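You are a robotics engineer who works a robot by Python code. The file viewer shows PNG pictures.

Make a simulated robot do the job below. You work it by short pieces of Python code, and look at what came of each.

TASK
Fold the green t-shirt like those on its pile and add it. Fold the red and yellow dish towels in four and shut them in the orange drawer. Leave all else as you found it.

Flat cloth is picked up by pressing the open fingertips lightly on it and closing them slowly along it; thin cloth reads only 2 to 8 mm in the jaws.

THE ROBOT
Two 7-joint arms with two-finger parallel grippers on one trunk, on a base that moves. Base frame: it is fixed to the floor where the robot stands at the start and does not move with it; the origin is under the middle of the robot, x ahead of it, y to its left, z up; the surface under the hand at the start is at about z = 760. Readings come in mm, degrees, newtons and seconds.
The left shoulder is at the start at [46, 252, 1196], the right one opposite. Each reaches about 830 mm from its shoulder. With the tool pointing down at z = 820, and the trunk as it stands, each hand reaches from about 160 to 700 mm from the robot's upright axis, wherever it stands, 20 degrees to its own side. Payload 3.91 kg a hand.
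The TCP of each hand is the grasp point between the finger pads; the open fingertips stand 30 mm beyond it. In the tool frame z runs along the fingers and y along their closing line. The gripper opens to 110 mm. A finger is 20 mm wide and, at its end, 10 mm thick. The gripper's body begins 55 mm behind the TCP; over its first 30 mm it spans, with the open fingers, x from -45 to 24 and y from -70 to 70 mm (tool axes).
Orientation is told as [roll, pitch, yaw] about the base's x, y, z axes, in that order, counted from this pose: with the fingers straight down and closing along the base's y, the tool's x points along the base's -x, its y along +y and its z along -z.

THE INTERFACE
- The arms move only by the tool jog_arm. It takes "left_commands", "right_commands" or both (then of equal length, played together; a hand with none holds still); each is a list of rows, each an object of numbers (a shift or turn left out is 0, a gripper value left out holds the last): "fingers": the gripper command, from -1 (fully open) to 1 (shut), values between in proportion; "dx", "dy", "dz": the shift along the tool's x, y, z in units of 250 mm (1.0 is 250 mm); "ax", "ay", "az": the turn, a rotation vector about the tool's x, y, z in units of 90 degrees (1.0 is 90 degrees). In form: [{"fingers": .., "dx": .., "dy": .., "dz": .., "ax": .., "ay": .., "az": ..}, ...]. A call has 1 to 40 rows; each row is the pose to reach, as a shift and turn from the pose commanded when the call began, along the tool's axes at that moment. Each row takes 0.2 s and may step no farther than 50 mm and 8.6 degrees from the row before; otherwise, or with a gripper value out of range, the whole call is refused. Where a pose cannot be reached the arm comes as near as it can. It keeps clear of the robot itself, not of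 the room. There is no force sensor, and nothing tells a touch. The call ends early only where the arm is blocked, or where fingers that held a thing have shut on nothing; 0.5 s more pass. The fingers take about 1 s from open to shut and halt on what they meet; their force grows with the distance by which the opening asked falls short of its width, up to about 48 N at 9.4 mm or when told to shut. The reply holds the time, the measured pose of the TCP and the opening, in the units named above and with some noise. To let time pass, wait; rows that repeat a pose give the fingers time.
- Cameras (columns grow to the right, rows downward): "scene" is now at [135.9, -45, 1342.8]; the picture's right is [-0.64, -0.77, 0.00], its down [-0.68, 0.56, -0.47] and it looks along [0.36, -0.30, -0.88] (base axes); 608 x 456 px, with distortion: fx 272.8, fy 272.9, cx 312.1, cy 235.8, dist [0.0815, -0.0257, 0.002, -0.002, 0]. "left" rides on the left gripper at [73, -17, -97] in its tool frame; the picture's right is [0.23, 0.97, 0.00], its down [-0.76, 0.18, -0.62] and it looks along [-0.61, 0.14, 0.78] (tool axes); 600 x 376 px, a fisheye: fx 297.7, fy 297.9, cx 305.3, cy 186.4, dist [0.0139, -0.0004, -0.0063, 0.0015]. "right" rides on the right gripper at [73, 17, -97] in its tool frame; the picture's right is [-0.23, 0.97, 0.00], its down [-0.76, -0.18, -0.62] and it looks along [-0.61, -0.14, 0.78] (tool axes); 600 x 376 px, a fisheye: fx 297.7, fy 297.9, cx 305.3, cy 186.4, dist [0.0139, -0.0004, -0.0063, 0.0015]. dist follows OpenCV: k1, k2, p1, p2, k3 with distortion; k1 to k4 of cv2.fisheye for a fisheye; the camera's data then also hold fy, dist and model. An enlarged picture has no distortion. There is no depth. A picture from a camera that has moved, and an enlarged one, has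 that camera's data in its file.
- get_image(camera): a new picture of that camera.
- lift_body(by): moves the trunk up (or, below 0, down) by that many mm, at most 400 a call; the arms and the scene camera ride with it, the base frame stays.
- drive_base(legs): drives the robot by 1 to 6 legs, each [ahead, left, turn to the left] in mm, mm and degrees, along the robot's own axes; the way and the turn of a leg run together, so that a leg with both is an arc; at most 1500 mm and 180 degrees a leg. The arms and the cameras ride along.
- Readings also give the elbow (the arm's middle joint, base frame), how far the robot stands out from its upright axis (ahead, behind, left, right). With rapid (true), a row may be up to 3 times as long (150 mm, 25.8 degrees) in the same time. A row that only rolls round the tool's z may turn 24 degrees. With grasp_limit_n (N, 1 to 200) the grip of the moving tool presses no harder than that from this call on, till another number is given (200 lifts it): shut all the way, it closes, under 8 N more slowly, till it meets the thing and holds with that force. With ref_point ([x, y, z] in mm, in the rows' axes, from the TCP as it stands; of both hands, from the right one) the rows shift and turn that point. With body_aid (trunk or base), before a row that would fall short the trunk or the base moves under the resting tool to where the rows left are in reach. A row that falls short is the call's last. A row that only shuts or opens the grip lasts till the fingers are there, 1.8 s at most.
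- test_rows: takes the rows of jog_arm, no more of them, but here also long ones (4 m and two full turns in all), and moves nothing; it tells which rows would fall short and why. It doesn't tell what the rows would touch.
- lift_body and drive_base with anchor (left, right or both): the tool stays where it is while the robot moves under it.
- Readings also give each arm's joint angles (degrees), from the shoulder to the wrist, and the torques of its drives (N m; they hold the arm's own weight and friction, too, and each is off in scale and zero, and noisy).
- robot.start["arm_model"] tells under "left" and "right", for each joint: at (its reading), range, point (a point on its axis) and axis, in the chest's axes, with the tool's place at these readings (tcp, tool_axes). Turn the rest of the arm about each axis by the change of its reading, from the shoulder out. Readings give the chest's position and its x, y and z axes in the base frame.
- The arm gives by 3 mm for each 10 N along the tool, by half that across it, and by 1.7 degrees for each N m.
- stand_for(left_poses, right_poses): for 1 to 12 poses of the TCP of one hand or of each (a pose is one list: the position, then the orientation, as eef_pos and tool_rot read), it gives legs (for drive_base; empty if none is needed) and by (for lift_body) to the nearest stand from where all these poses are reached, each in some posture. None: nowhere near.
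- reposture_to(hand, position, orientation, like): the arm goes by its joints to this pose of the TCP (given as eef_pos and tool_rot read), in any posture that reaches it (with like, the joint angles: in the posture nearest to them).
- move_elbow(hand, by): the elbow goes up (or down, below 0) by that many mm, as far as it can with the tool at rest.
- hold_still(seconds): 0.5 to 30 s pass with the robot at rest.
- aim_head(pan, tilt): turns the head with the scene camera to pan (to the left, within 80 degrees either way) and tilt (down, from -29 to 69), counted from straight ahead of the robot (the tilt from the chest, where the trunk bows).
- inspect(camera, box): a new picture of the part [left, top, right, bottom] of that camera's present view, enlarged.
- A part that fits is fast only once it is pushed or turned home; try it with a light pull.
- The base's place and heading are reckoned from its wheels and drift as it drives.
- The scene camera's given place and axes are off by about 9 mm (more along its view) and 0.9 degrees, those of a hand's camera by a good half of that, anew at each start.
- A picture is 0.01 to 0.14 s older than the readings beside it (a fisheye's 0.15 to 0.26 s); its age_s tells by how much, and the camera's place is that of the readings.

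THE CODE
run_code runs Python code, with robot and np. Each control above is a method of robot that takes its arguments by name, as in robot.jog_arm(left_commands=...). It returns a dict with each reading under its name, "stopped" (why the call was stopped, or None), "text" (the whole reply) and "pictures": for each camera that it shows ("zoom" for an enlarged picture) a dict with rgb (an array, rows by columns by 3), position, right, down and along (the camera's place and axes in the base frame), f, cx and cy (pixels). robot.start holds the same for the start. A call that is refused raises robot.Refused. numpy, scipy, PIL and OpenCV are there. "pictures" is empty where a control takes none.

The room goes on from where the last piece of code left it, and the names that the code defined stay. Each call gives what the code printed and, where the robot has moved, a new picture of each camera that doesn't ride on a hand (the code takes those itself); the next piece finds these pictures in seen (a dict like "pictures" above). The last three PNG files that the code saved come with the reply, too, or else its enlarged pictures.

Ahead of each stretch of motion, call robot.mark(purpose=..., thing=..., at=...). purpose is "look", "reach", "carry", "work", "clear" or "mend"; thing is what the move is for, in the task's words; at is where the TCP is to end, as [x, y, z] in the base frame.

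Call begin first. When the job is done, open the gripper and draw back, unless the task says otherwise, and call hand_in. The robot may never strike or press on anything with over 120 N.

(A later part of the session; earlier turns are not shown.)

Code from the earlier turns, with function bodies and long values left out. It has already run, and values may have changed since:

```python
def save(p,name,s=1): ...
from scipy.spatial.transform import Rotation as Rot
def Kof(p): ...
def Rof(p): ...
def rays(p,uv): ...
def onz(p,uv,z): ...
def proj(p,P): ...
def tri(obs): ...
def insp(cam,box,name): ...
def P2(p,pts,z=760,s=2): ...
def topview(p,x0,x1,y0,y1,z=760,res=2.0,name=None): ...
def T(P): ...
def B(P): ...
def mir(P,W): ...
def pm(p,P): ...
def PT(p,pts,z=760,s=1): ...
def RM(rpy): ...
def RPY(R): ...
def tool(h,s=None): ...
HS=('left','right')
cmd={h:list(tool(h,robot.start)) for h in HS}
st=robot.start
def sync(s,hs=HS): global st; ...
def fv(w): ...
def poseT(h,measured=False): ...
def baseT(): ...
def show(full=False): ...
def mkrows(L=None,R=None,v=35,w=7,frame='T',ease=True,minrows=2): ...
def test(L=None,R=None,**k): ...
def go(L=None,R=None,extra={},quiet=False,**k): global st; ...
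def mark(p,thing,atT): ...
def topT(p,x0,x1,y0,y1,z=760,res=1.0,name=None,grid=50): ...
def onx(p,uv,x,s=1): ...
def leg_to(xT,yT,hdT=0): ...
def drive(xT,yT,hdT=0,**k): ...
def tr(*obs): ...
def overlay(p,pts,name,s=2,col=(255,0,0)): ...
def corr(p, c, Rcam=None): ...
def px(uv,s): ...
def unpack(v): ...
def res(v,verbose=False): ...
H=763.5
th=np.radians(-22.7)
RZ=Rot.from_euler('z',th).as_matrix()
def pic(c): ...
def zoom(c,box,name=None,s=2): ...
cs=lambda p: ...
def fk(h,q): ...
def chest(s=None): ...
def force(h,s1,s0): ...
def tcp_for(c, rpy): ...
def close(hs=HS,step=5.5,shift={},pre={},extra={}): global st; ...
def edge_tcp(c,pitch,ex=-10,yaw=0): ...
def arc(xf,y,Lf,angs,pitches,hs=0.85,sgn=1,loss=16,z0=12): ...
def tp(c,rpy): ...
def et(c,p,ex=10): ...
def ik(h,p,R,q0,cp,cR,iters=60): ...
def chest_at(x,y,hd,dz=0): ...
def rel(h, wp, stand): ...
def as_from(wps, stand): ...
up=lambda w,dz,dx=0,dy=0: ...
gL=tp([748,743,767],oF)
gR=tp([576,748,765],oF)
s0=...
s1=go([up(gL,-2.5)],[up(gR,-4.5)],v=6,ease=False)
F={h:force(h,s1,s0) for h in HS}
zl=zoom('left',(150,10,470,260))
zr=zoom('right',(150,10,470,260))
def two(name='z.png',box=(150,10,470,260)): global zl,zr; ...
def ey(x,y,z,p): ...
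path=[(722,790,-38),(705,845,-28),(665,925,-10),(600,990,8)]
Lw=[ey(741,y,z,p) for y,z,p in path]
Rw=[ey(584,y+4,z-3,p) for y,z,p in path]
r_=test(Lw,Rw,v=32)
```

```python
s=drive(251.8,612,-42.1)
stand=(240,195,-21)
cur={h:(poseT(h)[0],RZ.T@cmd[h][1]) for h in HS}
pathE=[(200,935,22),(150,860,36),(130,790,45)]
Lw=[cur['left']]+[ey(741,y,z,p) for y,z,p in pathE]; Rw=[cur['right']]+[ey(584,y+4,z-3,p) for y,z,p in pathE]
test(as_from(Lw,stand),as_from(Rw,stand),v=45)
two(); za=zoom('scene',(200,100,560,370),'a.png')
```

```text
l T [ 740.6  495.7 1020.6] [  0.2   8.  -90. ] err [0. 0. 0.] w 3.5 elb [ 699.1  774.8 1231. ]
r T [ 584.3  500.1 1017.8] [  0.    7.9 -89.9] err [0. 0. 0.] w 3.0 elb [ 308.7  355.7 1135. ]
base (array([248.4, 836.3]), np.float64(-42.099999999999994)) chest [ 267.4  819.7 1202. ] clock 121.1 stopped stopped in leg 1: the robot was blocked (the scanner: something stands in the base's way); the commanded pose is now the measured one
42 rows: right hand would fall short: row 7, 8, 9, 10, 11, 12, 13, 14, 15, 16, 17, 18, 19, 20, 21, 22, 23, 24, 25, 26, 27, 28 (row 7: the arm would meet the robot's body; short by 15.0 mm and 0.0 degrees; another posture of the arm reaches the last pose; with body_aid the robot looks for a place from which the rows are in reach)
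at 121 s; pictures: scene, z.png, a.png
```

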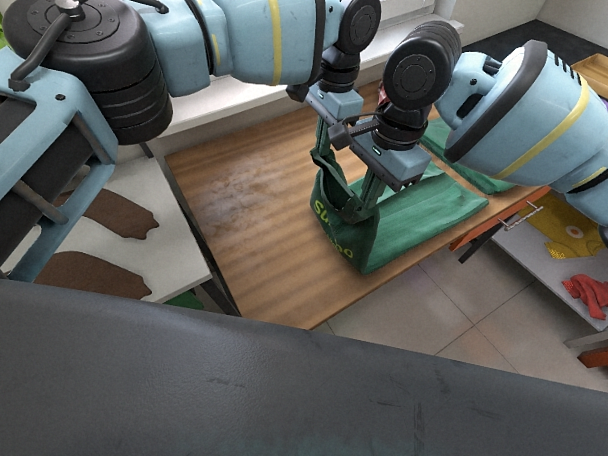

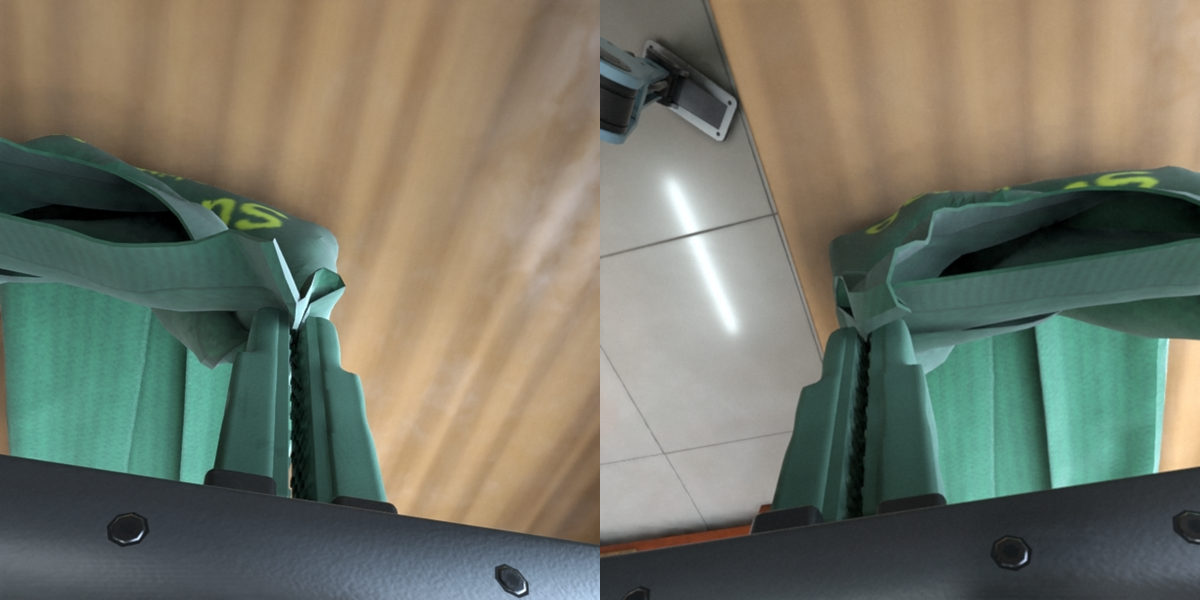

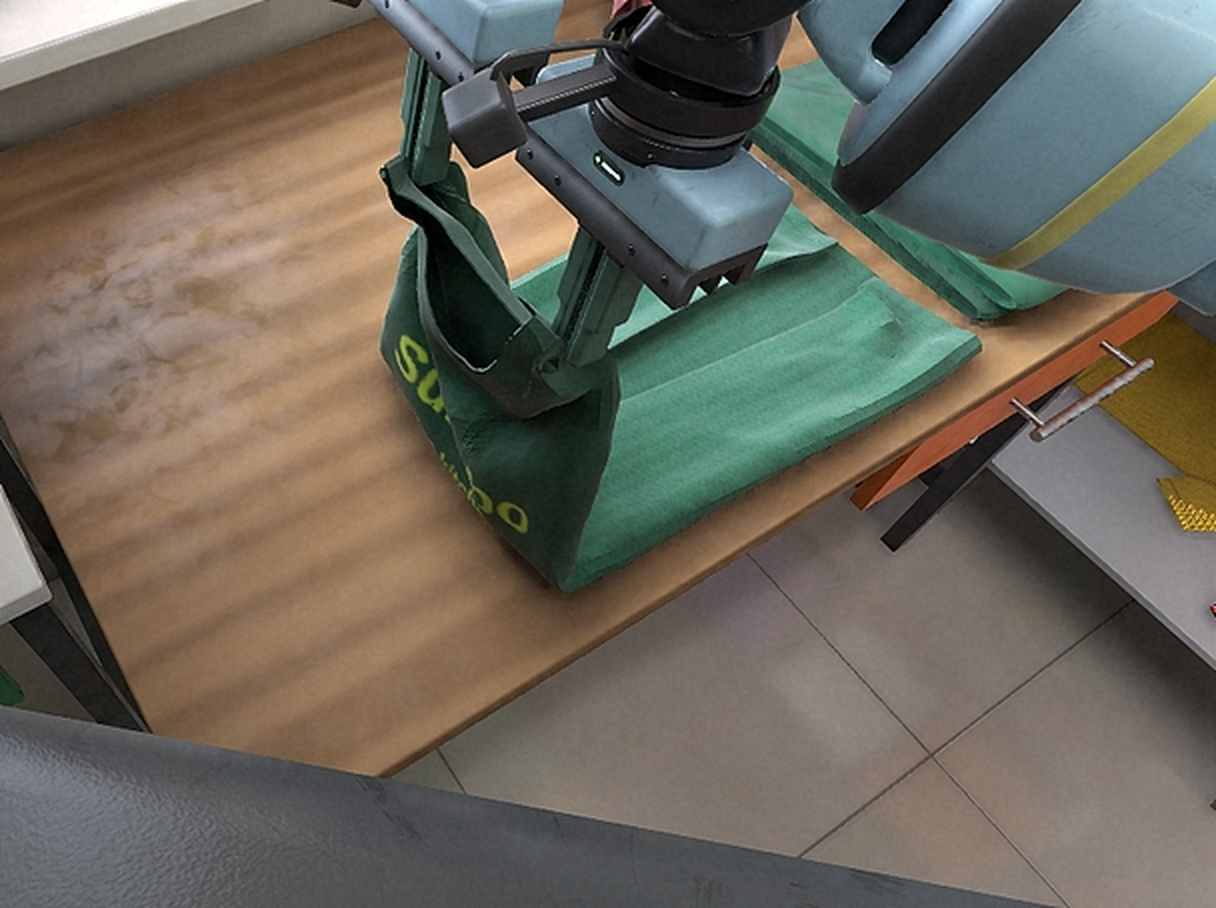

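```python
def legs_via(*pts):
    global st
    keep=st; out=[]; tmp=dict(st)
    for x,y,hd in pts:
        st=tmp; out.append(leg_to(x,y,hd)); b=B([x,y,0]); tmp=dict(tmp); tmp['robot x, y, heading']=[b[0],b[1],hd+np.degrees(th)]
    st=keep; return out
def drives(*pts,**k):
    s=robot.drive_base(legs=legs_via(*pts),**k); sync(s); show(); return s
cur={h:(poseT(h)[0],RZ.T@cmd[h][1]) for h in HS}
for stand in ((238,450,-24),):
    r_=test(as_from([cur['left']],(215,800,-42))+as_from([cur['left']],stand),as_from([cur['right']],(215,800,-42))+as_from([cur['right']],stand),v=45)
    Lw=as_from([cur['left']],stand)+as_from([ey(741,y,z,p) for y,z,p in pathE],(238,215,-24)); Rw=as_from([cur['right']],stand)+as_from([ey(584,y+4,z-3,p) for y,z,p in pathE],(238,215,-24))
    test(Lw,Rw,v=45)
```

```text
9 rows: every row is in reach
21 rows: every row is in reach
at 121 s; pictures: scene
```

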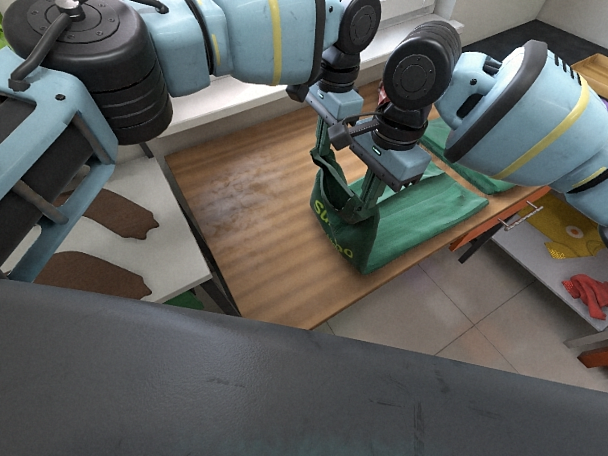

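```python
s=drives((212,815,-42),(238,450,-24),anchor='both')
if not s['stopped']:
    b,hd=baseT(); pl=poseT('left')[0]
    s=drive(b[0]+741-pl[0],b[1]-235,hd)
two(); save(pic('scene'),'a.png',2)
```

```text
l T [ 740.8  496.3 1020.6] [  0.    8.1 -89.8] err [0. 0. 0.] w 3.5 elb [ 694.   771.7 1249.9]
r T [ 584.8  501.3 1018. ] [  0.    8.1 -90. ] err [0. 0. 0.] w 3.0 elb [ 504.3  186.  1128.9]
base (array([240.6, 452.5]), np.float64(-24.099999999999998)) chest [ 262.6  441.4 1201.9] clock 129.9 stopped None
l T [ 743.4  263.7 1020.4] [  0.    8.1 -89.8] err [0. 0. 0.] w 3.5 elb [ 696.2  538.4 1250.2]
r T [ 587.6  267.8 1018.1] [ -0.1   8.  -90. ] err [0. 0. 0.] w 3.0 elb [ 507.2  -46.8 1129. ]
base (array([240.1, 221.4]), np.float64(-23.900000000000002)) chest [ 265.3  208.4 1202. ] clock 133.0 stopped None
at 133 s; pictures: scene, z.png, a.png
```

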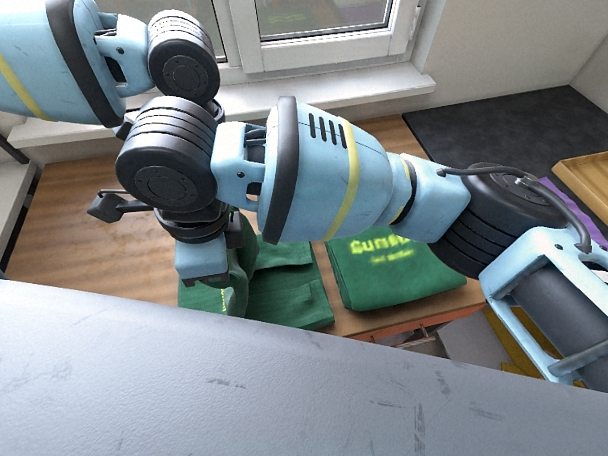

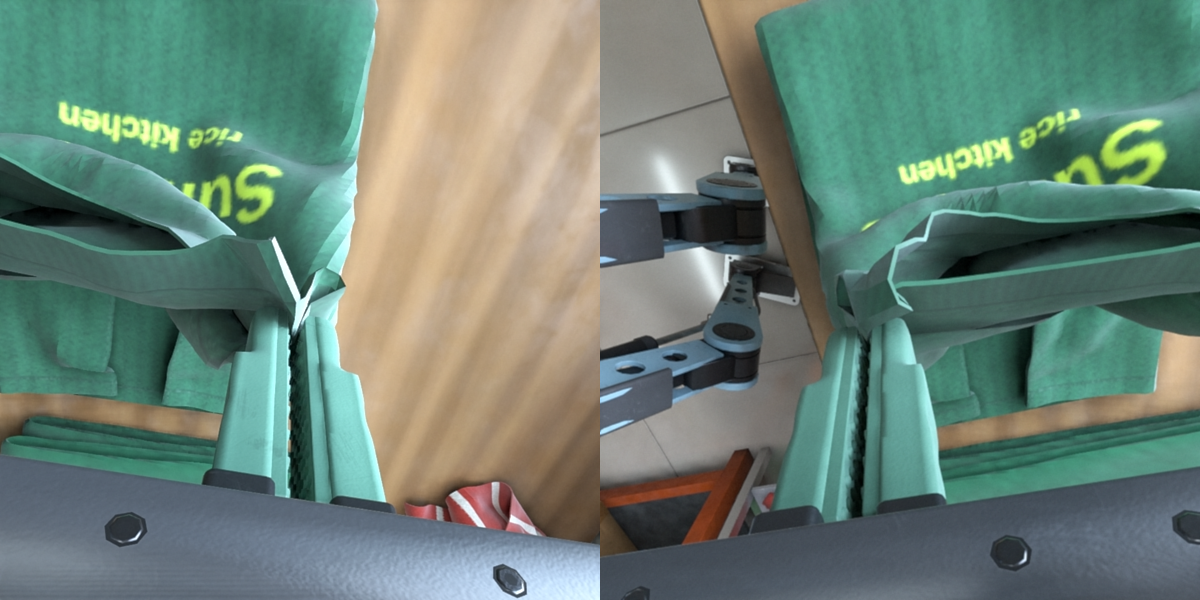

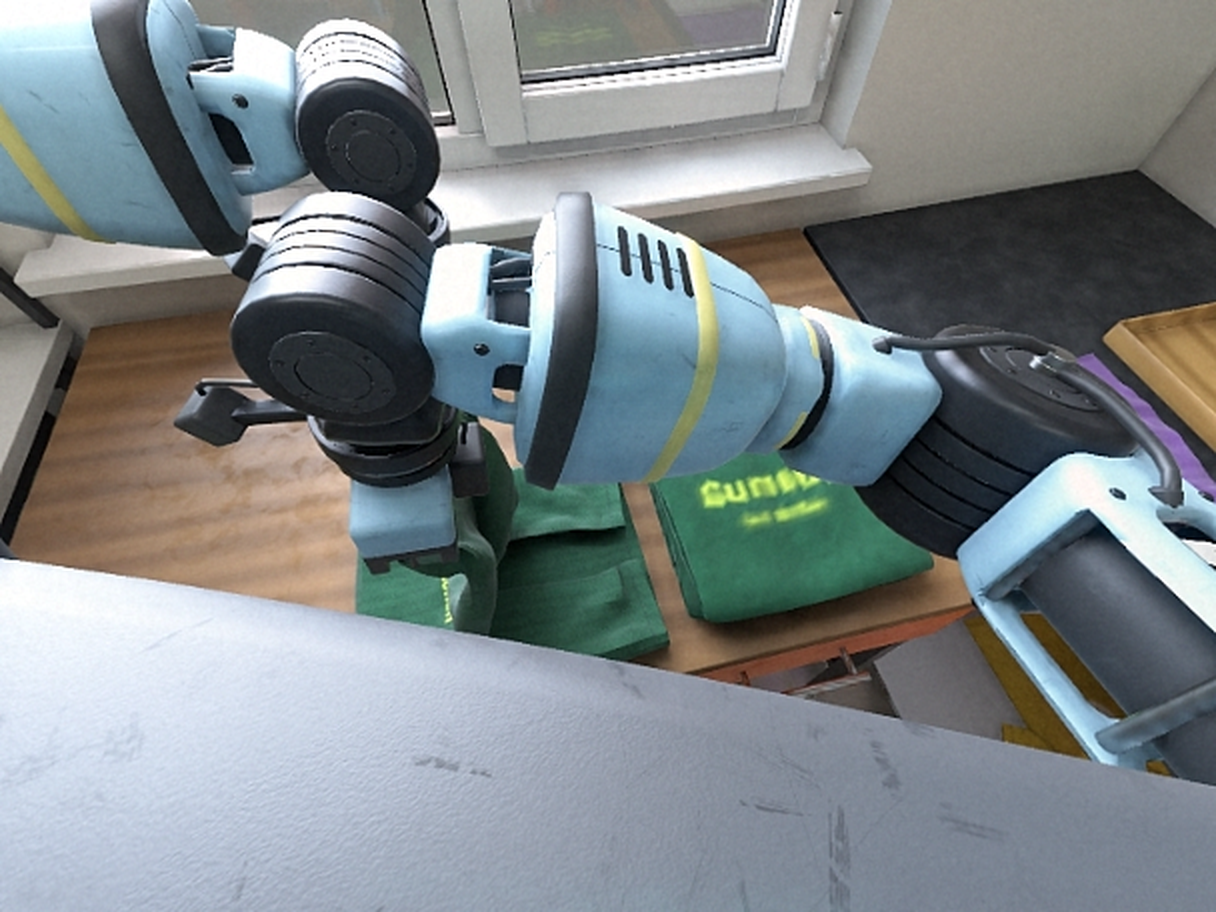

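```python
Sp=pic('scene')
print('scene hem',PT(Sp,[(669,643),(620,483),(623,527)],H+5,2),'table edge',PT(Sp,[(690,668),(960,600)],H,2),'corner',PT(Sp,[(88,328),(803,228)],H,2),'fold',PT(Sp,[(356,600)],H+10,2))
print('R hem',PT(zr,[(380,415),(555,392)],H+5,1),'fold',PT(zr,[(158,22)],H+8,1),'L hem',PT(zl,[(0,394),(115,396),(220,410)],H+5,1),PT(zl,[(377,20)],H+8,1))
print('pile',PT(Sp,[(703,618),(933,563)],787,2))
```

```text
scene hem [[530.9  86.8 768.5]
 [738.8  93.  768.5]
 [676.8 103.6 768.5]] table edge [[ 502.4   71.6  763.5]
 [ 507.1 -242.4  763.5]] corner [[1185.9  794.6  763.5]
 [1185.9 -345.9  763.5]] fold [[656.6 409.2 773.5]]
R hem [[636.3  96.8 768.5]
 [792.4  89.2 768.5]] fold [[536.6 410.9 771.5]] L hem [[526.5  72.8 768.5]
 [627.8  92.  768.5]
 [724.3  96.7 768.5]] [[778.2 399.  771.5]]
pile [[ 543.2   46.9  787. ]
 [ 546.5 -221.4  787. ]]
at 133 s; pictures: none, as the robot has not moved
```

```python
pathE=[(215,920,22),(160,845,38),(126,786,48)]
Lw=[ey(741,y,z,p) for y,z,p in pathE]; Rw=[ey(583,y+2,z-3,p) for y,z,p in pathE]
r_=test(Lw,Rw,v=28)
if 'every row' in r_['text']:
    go(Lw,Rw,v=28)
    two(); Sp=pic('scene'); topT(Sp,480,900,-100,500,H+10,res=0.6,name='t.png')
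```

```text
11 rows: every row is in reach
l T [739.9 109.9 814.2] [  0.4  48.  -89.6] err [-1.1 -0.5  0.7] w 3.5 elb [ 609.2  210.5 1081.1]
r T [582.9 112.1 810.7] [ -0.1  48.1 -90.2] err [-0.1 -0.3  0.2] w 3.0 elb [ 336.8 -214.6  964.9]
base (array([240., 221.]), np.float64(-23.900000000000002)) chest [ 264.9  207.5 1202.4] clock 136.2 stopped None
at 137 s; pictures: scene, z.png, t.png
```

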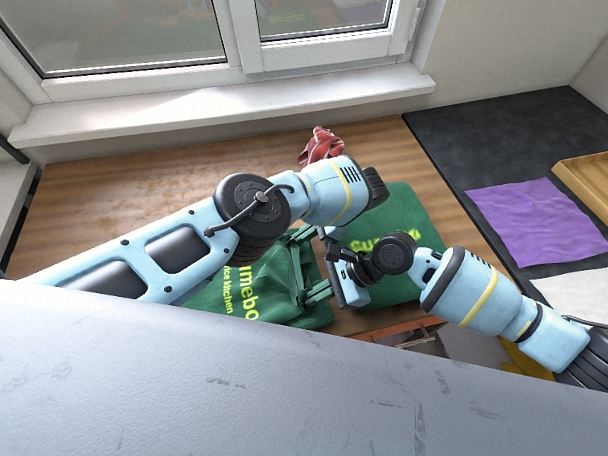

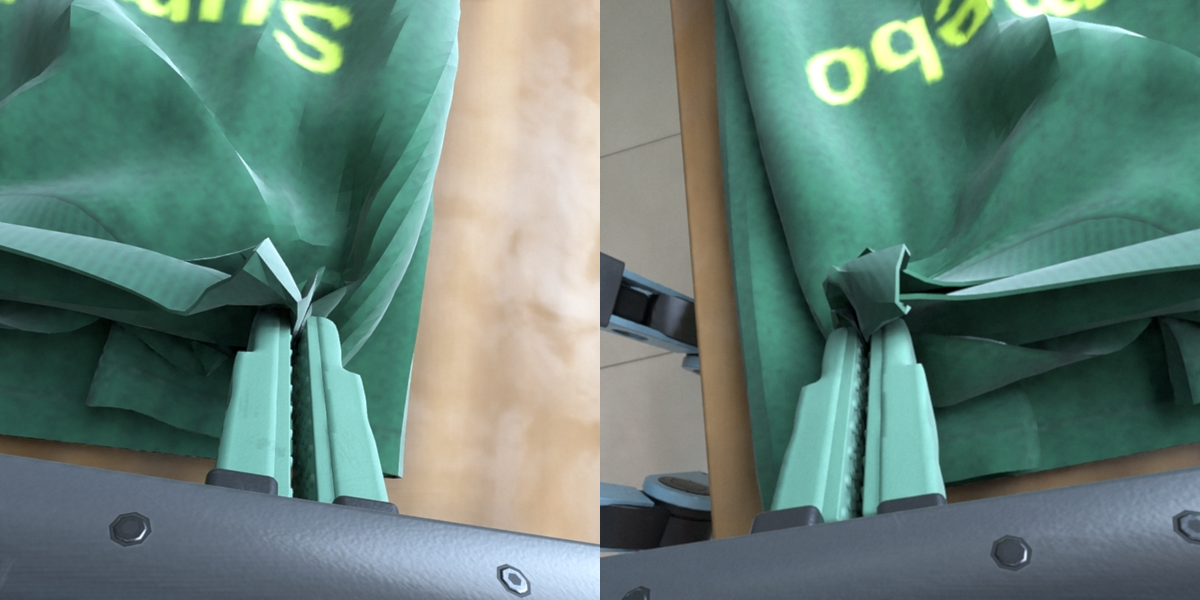

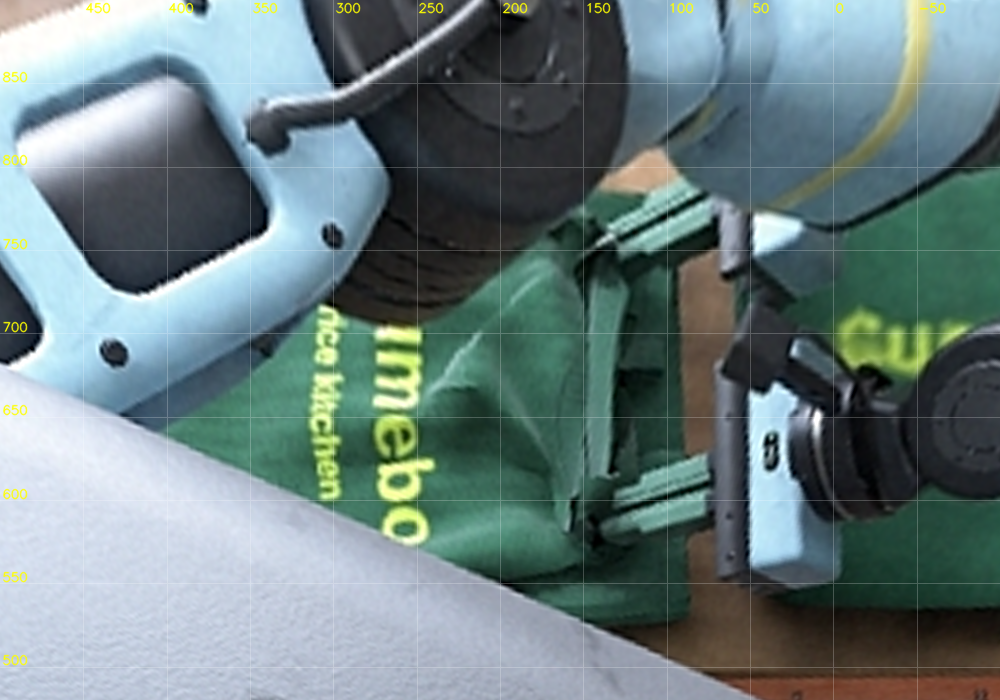

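```python
Lw=[(*ey(745,110,786,48),0),(*ey(748,106,787,48),36),(*ey(750,90,825,40),40),(*tp([750,150,860],[0,0,-90]),30)]
Rw=[(*ey(578,112,783,48),0),(*ey(575,108,784,48),36),(*ey(573,94,825,40),40),(*tp([573,150,860],[0,0,-90]),30)]
r_=test(Lw,Rw,v=24)
if 'every row' in r_['text']:
    mark('clear','the green t-shirt',Lw[-1][0])
    go(Lw,Rw,v=24)
    two(box=(150,0,470,120)); Sp=pic('scene'); a1=topT(zl,500,820,40,300,H+15,res=0.5);a2=topT(zr,500,820,40,300,H+15,res=0.5); save(np.hstack([a1,a2]),'t.png')
```

```text
12 rows: left hand would fall short: row 1, 2, 3, 4 (row 1: the arm is stretched; short by 7.0 mm and 0.0 degrees; another posture of the arm reaches the last pose; with body_aid the robot looks for a place from which the rows are in reach)
at 137 s; pictures: scene
```

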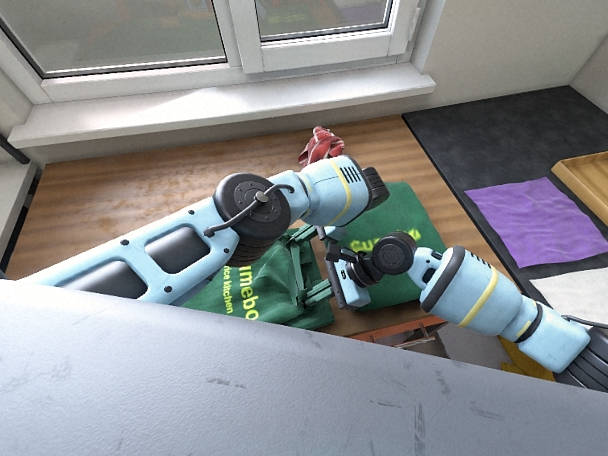

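```python
Lw=[(*ey(745,110,786,40),0),(*ey(748,106,787,39),36),(*ey(750,92,825,32),40),(*tp([750,150,860],[0,0,-90]),30)]
r_=test(Lw,Rw,v=24)
if 'every row' in r_['text']:
    mark('clear','the green t-shirt',Lw[-1][0])
    go(Lw,Rw,v=24)
    two(box=(150,0,470,120)); Sp=pic('scene'); a1=topT(zl,500,820,40,300,H+15,res=0.5);a2=topT(zr,500,820,40,300,H+15,res=0.5); save(np.hstack([a1,a2]),'t.png')
```

```text
12 rows: every row is in reach
l T [749.9 148.5 890. ] [ -0.1   0.1 -90.2] err [-0.1 -1.5  0. ] w 30.6 elb [ 718.  437. 1183.]
r T [572.4 148.7 889.5] [  0.1   0.1 -89.8] err [-0.6 -1.3 -0.5] w 31.2 elb [ 463.9 -139.6 1057.9]
base (array([240. , 220.9]), np.float64(-23.900000000000002)) chest [ 265.   207.1 1202.3] clock 139.9 stopped None
at 140 s; pictures: scene, z.png, t.png
```

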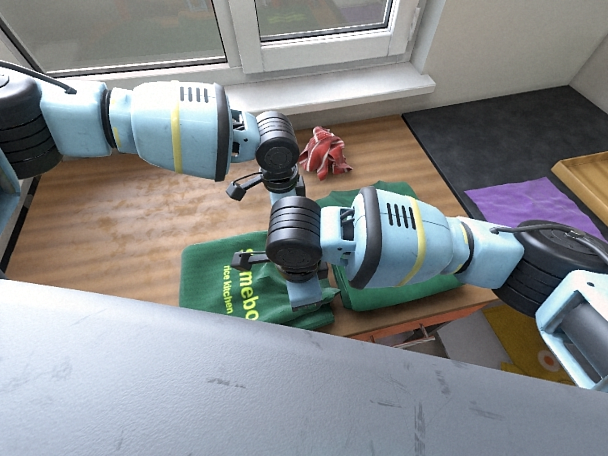

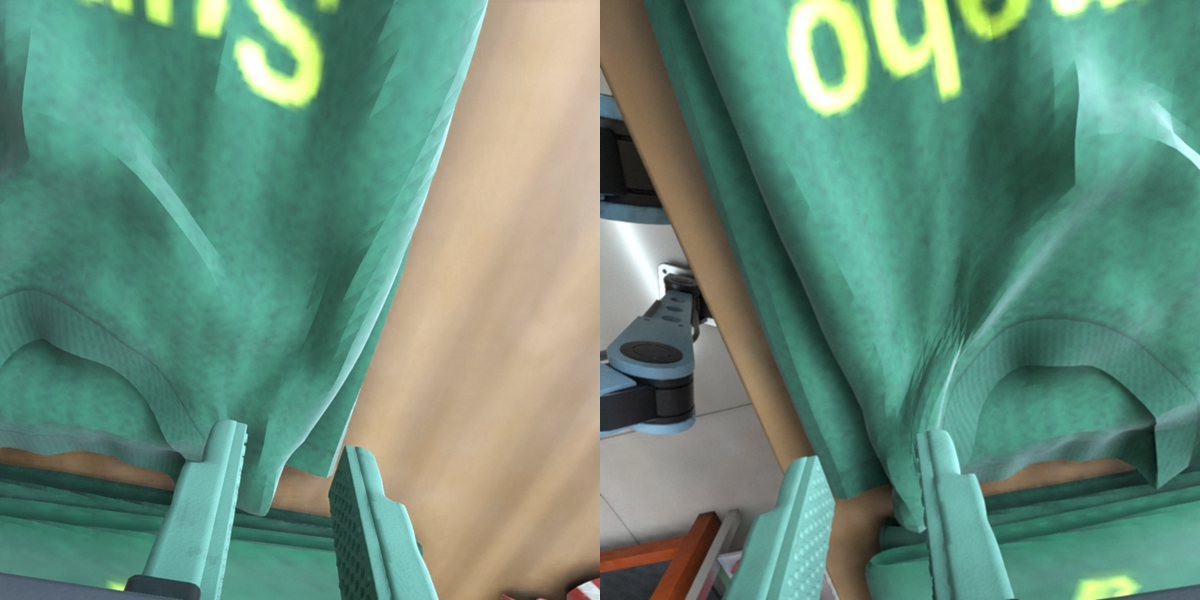

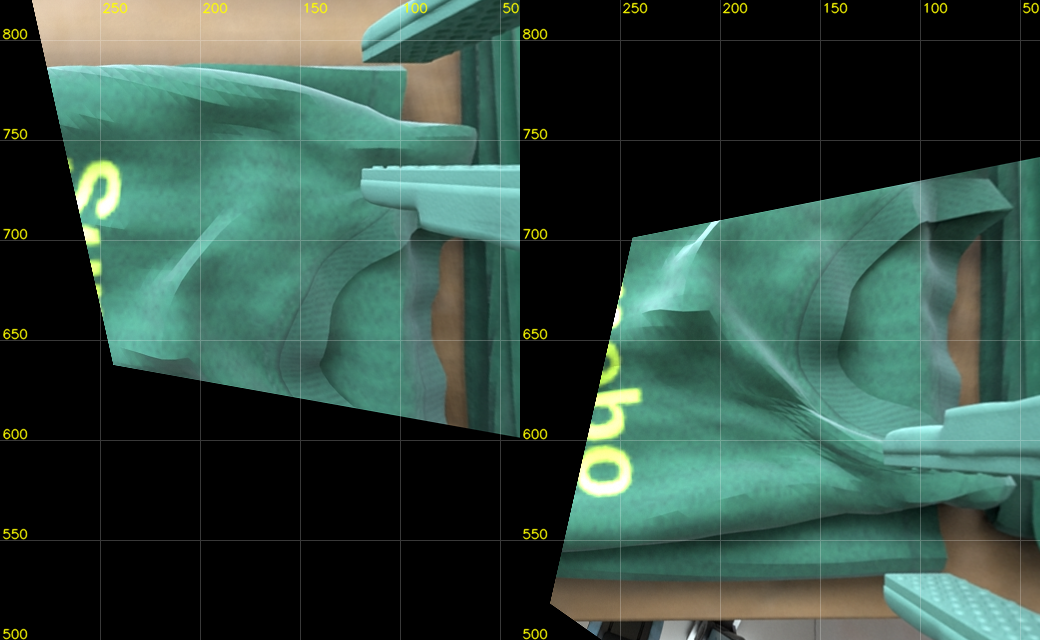

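```python
oC=[0,-10,-90]
gL=tp([748,124,767],oC); gR=tp([572,118,764],oC)
mark('reach','the green t-shirt',gL[0])
s0=go([(*up(gL,45),52),(*up(gL,20),52)],[(*up(gR,45),52),(*up(gR,20),52)],v=30); two('z.png')
s1=go([gL],[gR],v=7,ease=False)
F={h:force(h,s1,s0) for h in HS}; print(F); two('z2.png')
```

```text
l T [747.8 118.  818. ] [  0.  -10.1 -90.1] err [-0.2 -1.3 -0.3] w 52.5 elb [ 712.6  431.5 1130. ]
r T [571.3 112.7 814.6] [  0.  -10.2 -89.8] err [-0.7 -0.7 -0.7] w 53.1 elb [ 456.5 -137.6 1040. ]
base (array([240. , 220.9]), np.float64(-23.900000000000002)) chest [ 265.4  207.2 1201.4] clock 141.5 stopped None
l T [747.8 117.6 803. ] [ -0.4 -10.1 -90. ] err [-0.2 -1.8  4.7] w 51.4 elb [ 710.1  427.3 1120. ]
r T [571.  113.2 798.1] [  0.5 -10.2 -90.1] err [-1.  -0.1  2.8] w 53.0 elb [ 453.  -134.5 1032.1]
base (array([240., 221.]), np.float64(-24.000000000000004)) chest [ 263.7  207.6 1201.8] clock 142.9 stopped None
{'left': array([-0.5,  1.4, 11.8]), 'right': array([-1.6, -2.1, 10.6])}
at 143 s; pictures: scene, z.png, z2.png
```

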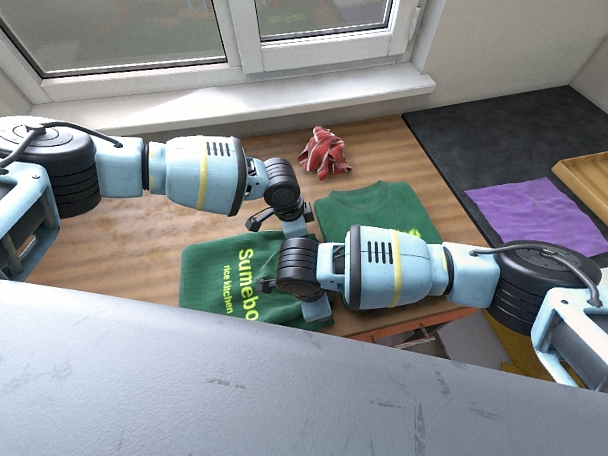

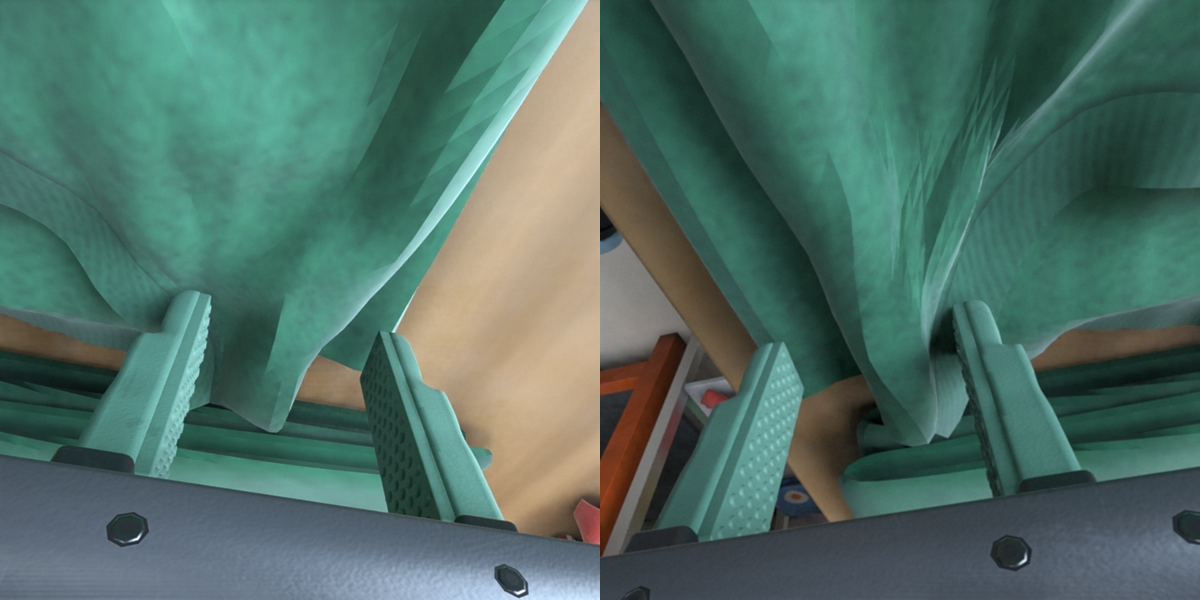

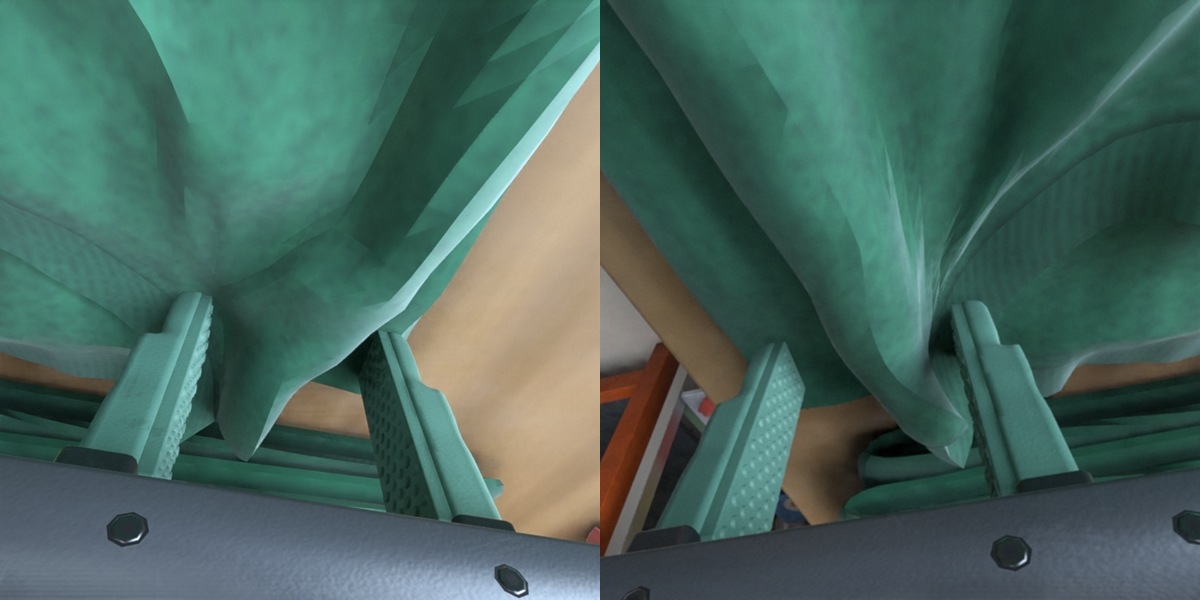

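```python
def tilt_about_y(c,rpy,deg):
    R=Rot.from_euler('y',deg,degrees=True).as_matrix()@RM(rpy); return (np.array(c,float)-R@np.array([10,0,30.]),R)
mark('work','the green t-shirt',gL[0])
s1=go([tilt_about_y([748,124,767],oC,5)],[tilt_about_y([572,118,762.6],oC,-4.5)],v=7,w=3,ease=False)
print({h:force(h,s1,s0) for h in HS}); two('z.png')
s2=close(step=7,shift={'left':[-9,0,1],'right':[9,0,1]}); two('z2.png')
```

```text
l T [750.7 117.5 801.6] [ -5.2 -10.1 -89.1] err [-0.  -1.9  3.4] w 51.5 elb [ 709.1  424.6 1118. ]
r T [569.9 113.3 797. ] [  4.8  -9.8 -91. ] err [ 0.4 -0.   3.2] w 51.5 elb [ 448.6 -139.7 1030.9]
base (array([240., 221.]), np.float64(-23.900000000000002)) chest [ 264.3  207.6 1202.6] clock 144.4 stopped None
{'left': array([0.2, 0.1, 5.6]), 'right': array([-0.6, -1.1,  8.6])}
l T [742.2 117.9 801.8] [ -5.   -9.8 -89. ] err [ 0.5 -1.5  2.6] w 7.5 elb [ 709.5  425.8 1118. ]
r T [577.5 113.5 797.9] [  4.8  -9.9 -91.1] err [-1.   0.1  3.1] w 7.7 elb [ 450.9 -137.7 1031.9]
base (array([240. , 220.9]), np.float64(-23.900000000000002)) chest [ 264.1  207.5 1202.7] clock 146.5 stopped None
at 147 s; pictures: scene, z.png, z2.png
```

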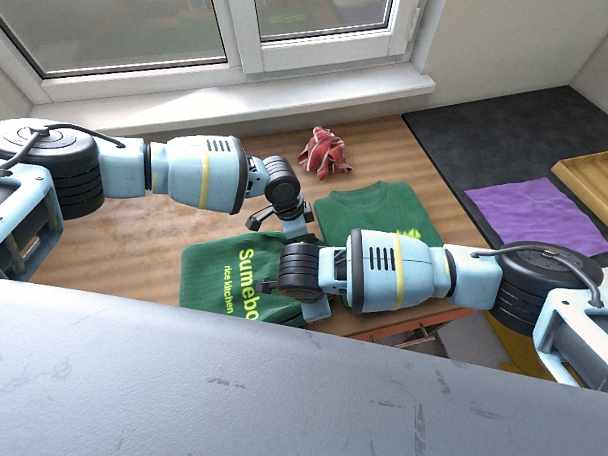

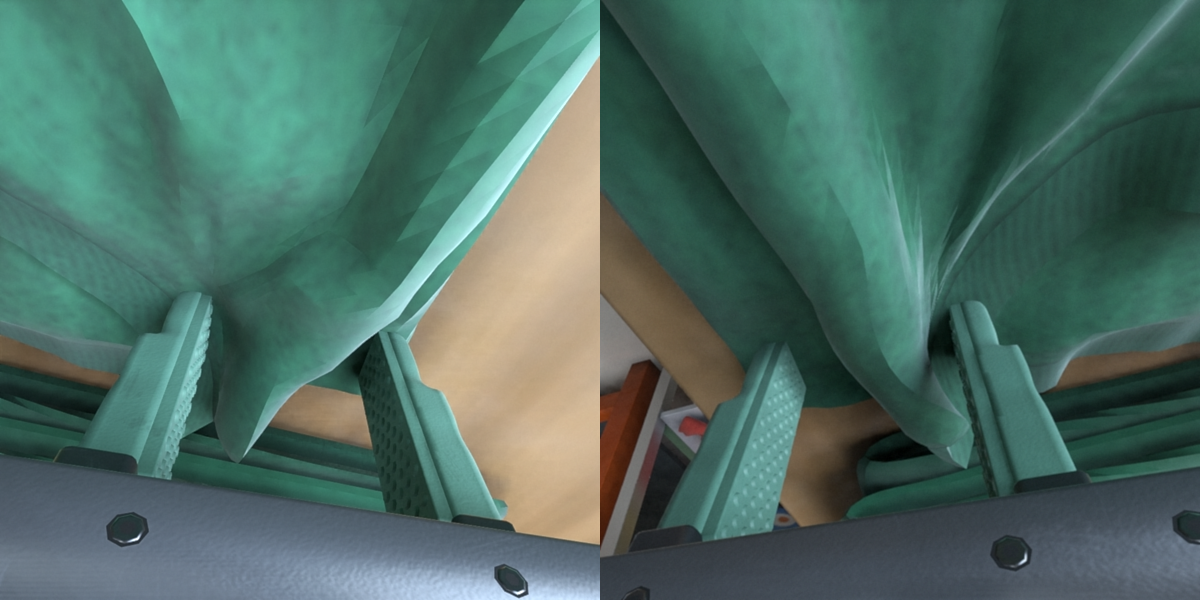

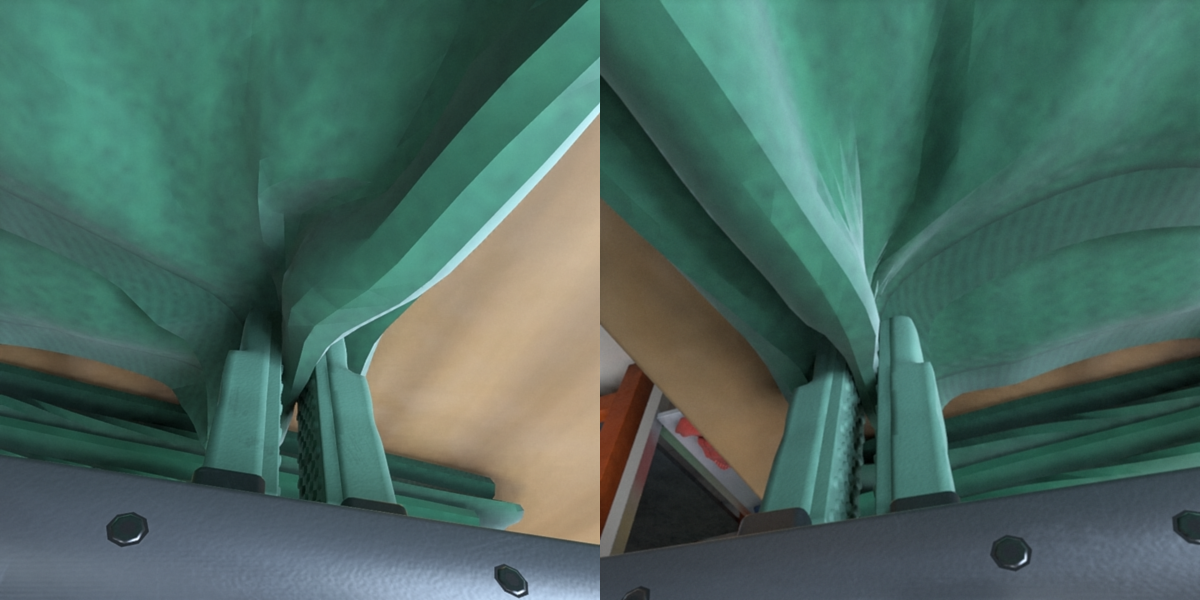

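```python
def pair(mx,my,z,yaw,tilt,sp,dzR=-3,ex=10):
    lft=np.array([-np.sin(np.radians(yaw)),np.cos(np.radians(yaw)),0])
    c=np.array([mx,my,z],float)
    return (edge_tcp(c+lft*sp/2,tilt,ex,yaw),[0,tilt,yaw]),(edge_tcp(c-lft*sp/2+[0,0,dzR],tilt,ex,yaw),[0,tilt,yaw])
def pairs(lst,**k):
    a_=[pair(*x,**k) for x in lst]; return [x[0] for x in a_],[x[1] for x in a_]
Lw,Rw=pairs([(660,124,800,-90,-12,160),(660,132,860,-90,-20,160)])
mark('carry','the green t-shirt',[865,-5,825])
go(Lw,Rw,v=22); two('z.png'); za=zoom('scene',(160,190,400,350),'a.png')
```

```text
l T [740.  132.5 891. ] [  0.2 -19.9 -89.9] err [-0.  -0.3 -0.6] w 7.4 elb [ 712.1  489.5 1164.1]
r T [580.2 133.1 887.9] [ -0.1 -19.8 -89.9] err [ 0.2  0.2 -0.7] w 7.2 elb [ 489.2  -96.9 1087.1]
base (array([240. , 220.9]), np.float64(-23.900000000000002)) chest [ 264.8  207.1 1202.2] clock 148.8 stopped None
at 149 s; pictures: scene, z.png, a.png
```

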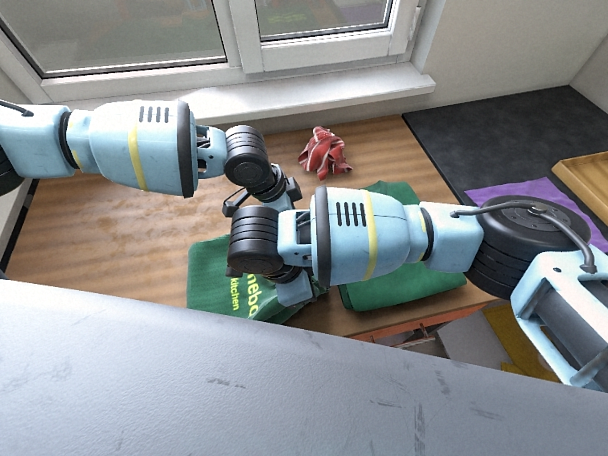

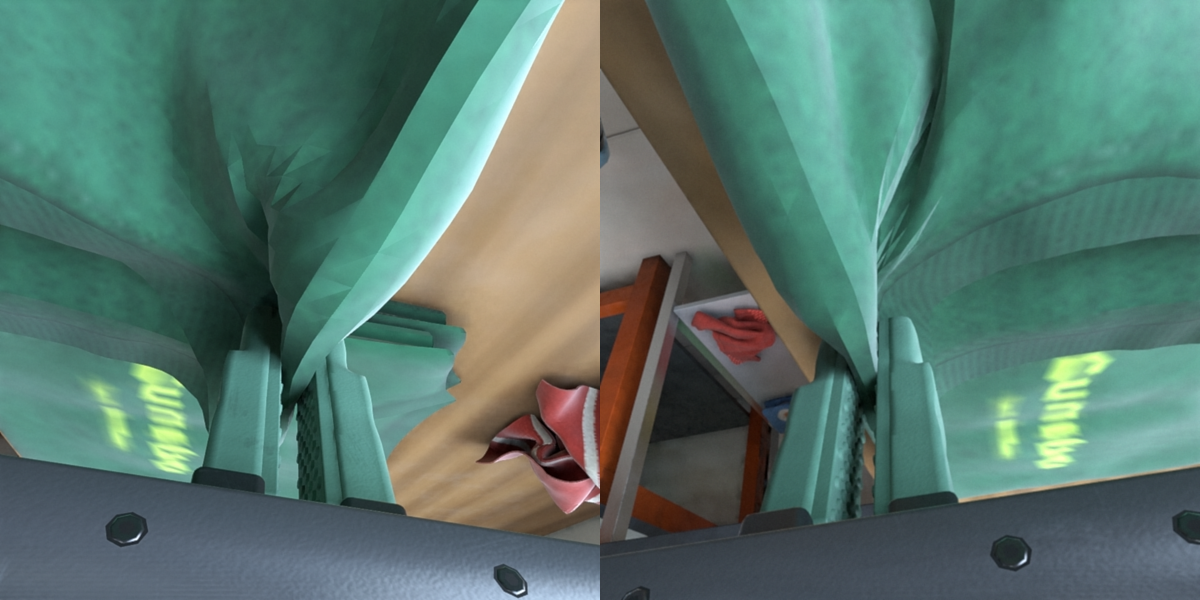

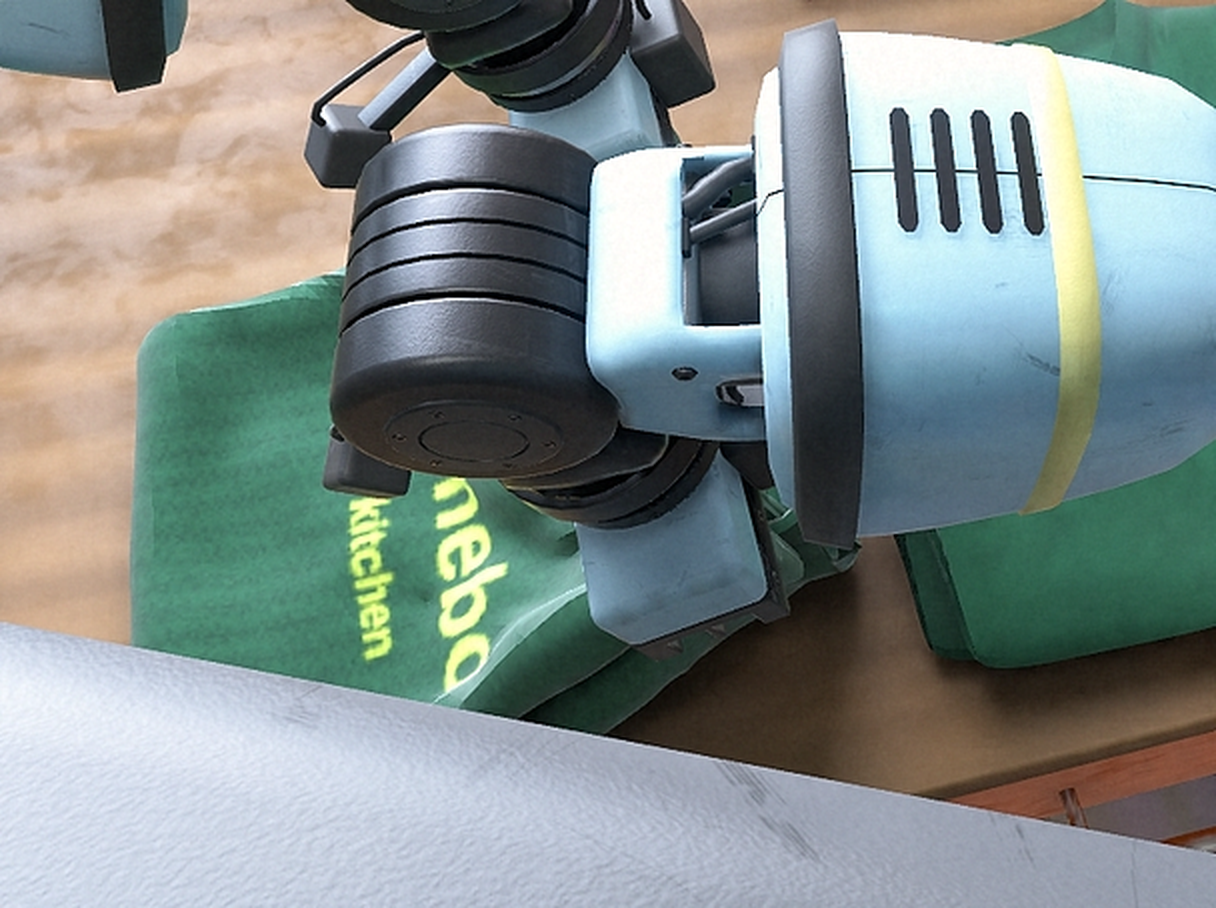

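```python
for tl in (-30,-22):
    Lw,Rw=pairs([(660,150,960,-87,-25,160),(658,150,1060,-76,tl,160),(635,105,1110,-52,tl,160),(590,28,1118,-24,tl,160)])
    r_=test(Lw,Rw,v=30,w=5)
    if 'every row' in r_['text']: break
if 'every row' in r_['text']:
    go(Lw,Rw,v=30,w=5); show(True); two('z.png',box=(100,0,500,200)); save(pic('scene'),'a.png',2)
```

```text
19 rows: every row is in reach
l T [ 616.4  102.4 1148.9] [  0.4 -30.2 -24.3] err [-0.3 -1.2 -0.1] w 7.0 elb [ 680.6  407.1 1349. ]
r T [ 551.4  -43.4 1145.2] [  0.2 -30.  -24.2] err [-0.3 -0.9 -0.8] w 6.7 elb [ 345.3 -289.1 1326.9]
base (array([240., 221.]), np.float64(-23.900000000000002)) chest [ 265.   207.1 1201.9] clock 154.2 stopped None
l T [ 616.4  102.4 1148.9] [  0.4 -30.2 -24.3] err [-0.3 -1.2 -0.1] w 7.0 elb [ 680.6  407.1 1349. ]
   q [139.4, 22.4, -93.5, 126.1, 87.0, -87.6, 103.5] tau [15.03, 0.85, 10.05, -2.26, -0.47, -0.24, 0.15]
r T [ 551.4  -43.4 1145.2] [  0.2 -30.  -24.2] err [-0.3 -0.9 -0.8] w 6.7 elb [ 345.3 -289.1 1326.9]
   q [137.9, 35.6, -92.9, 133.7, 85.6, -88.1, 98.4] tau [13.01, -0.67, 6.57, -2.94, -0.67, -0.08, 0.09]
base (array([240., 221.]), np.float64(-23.900000000000002)) chest [ 265.   207.1 1201.9] clock 154.2 stopped None
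at 155 s; pictures: scene, z.png, a.png
```

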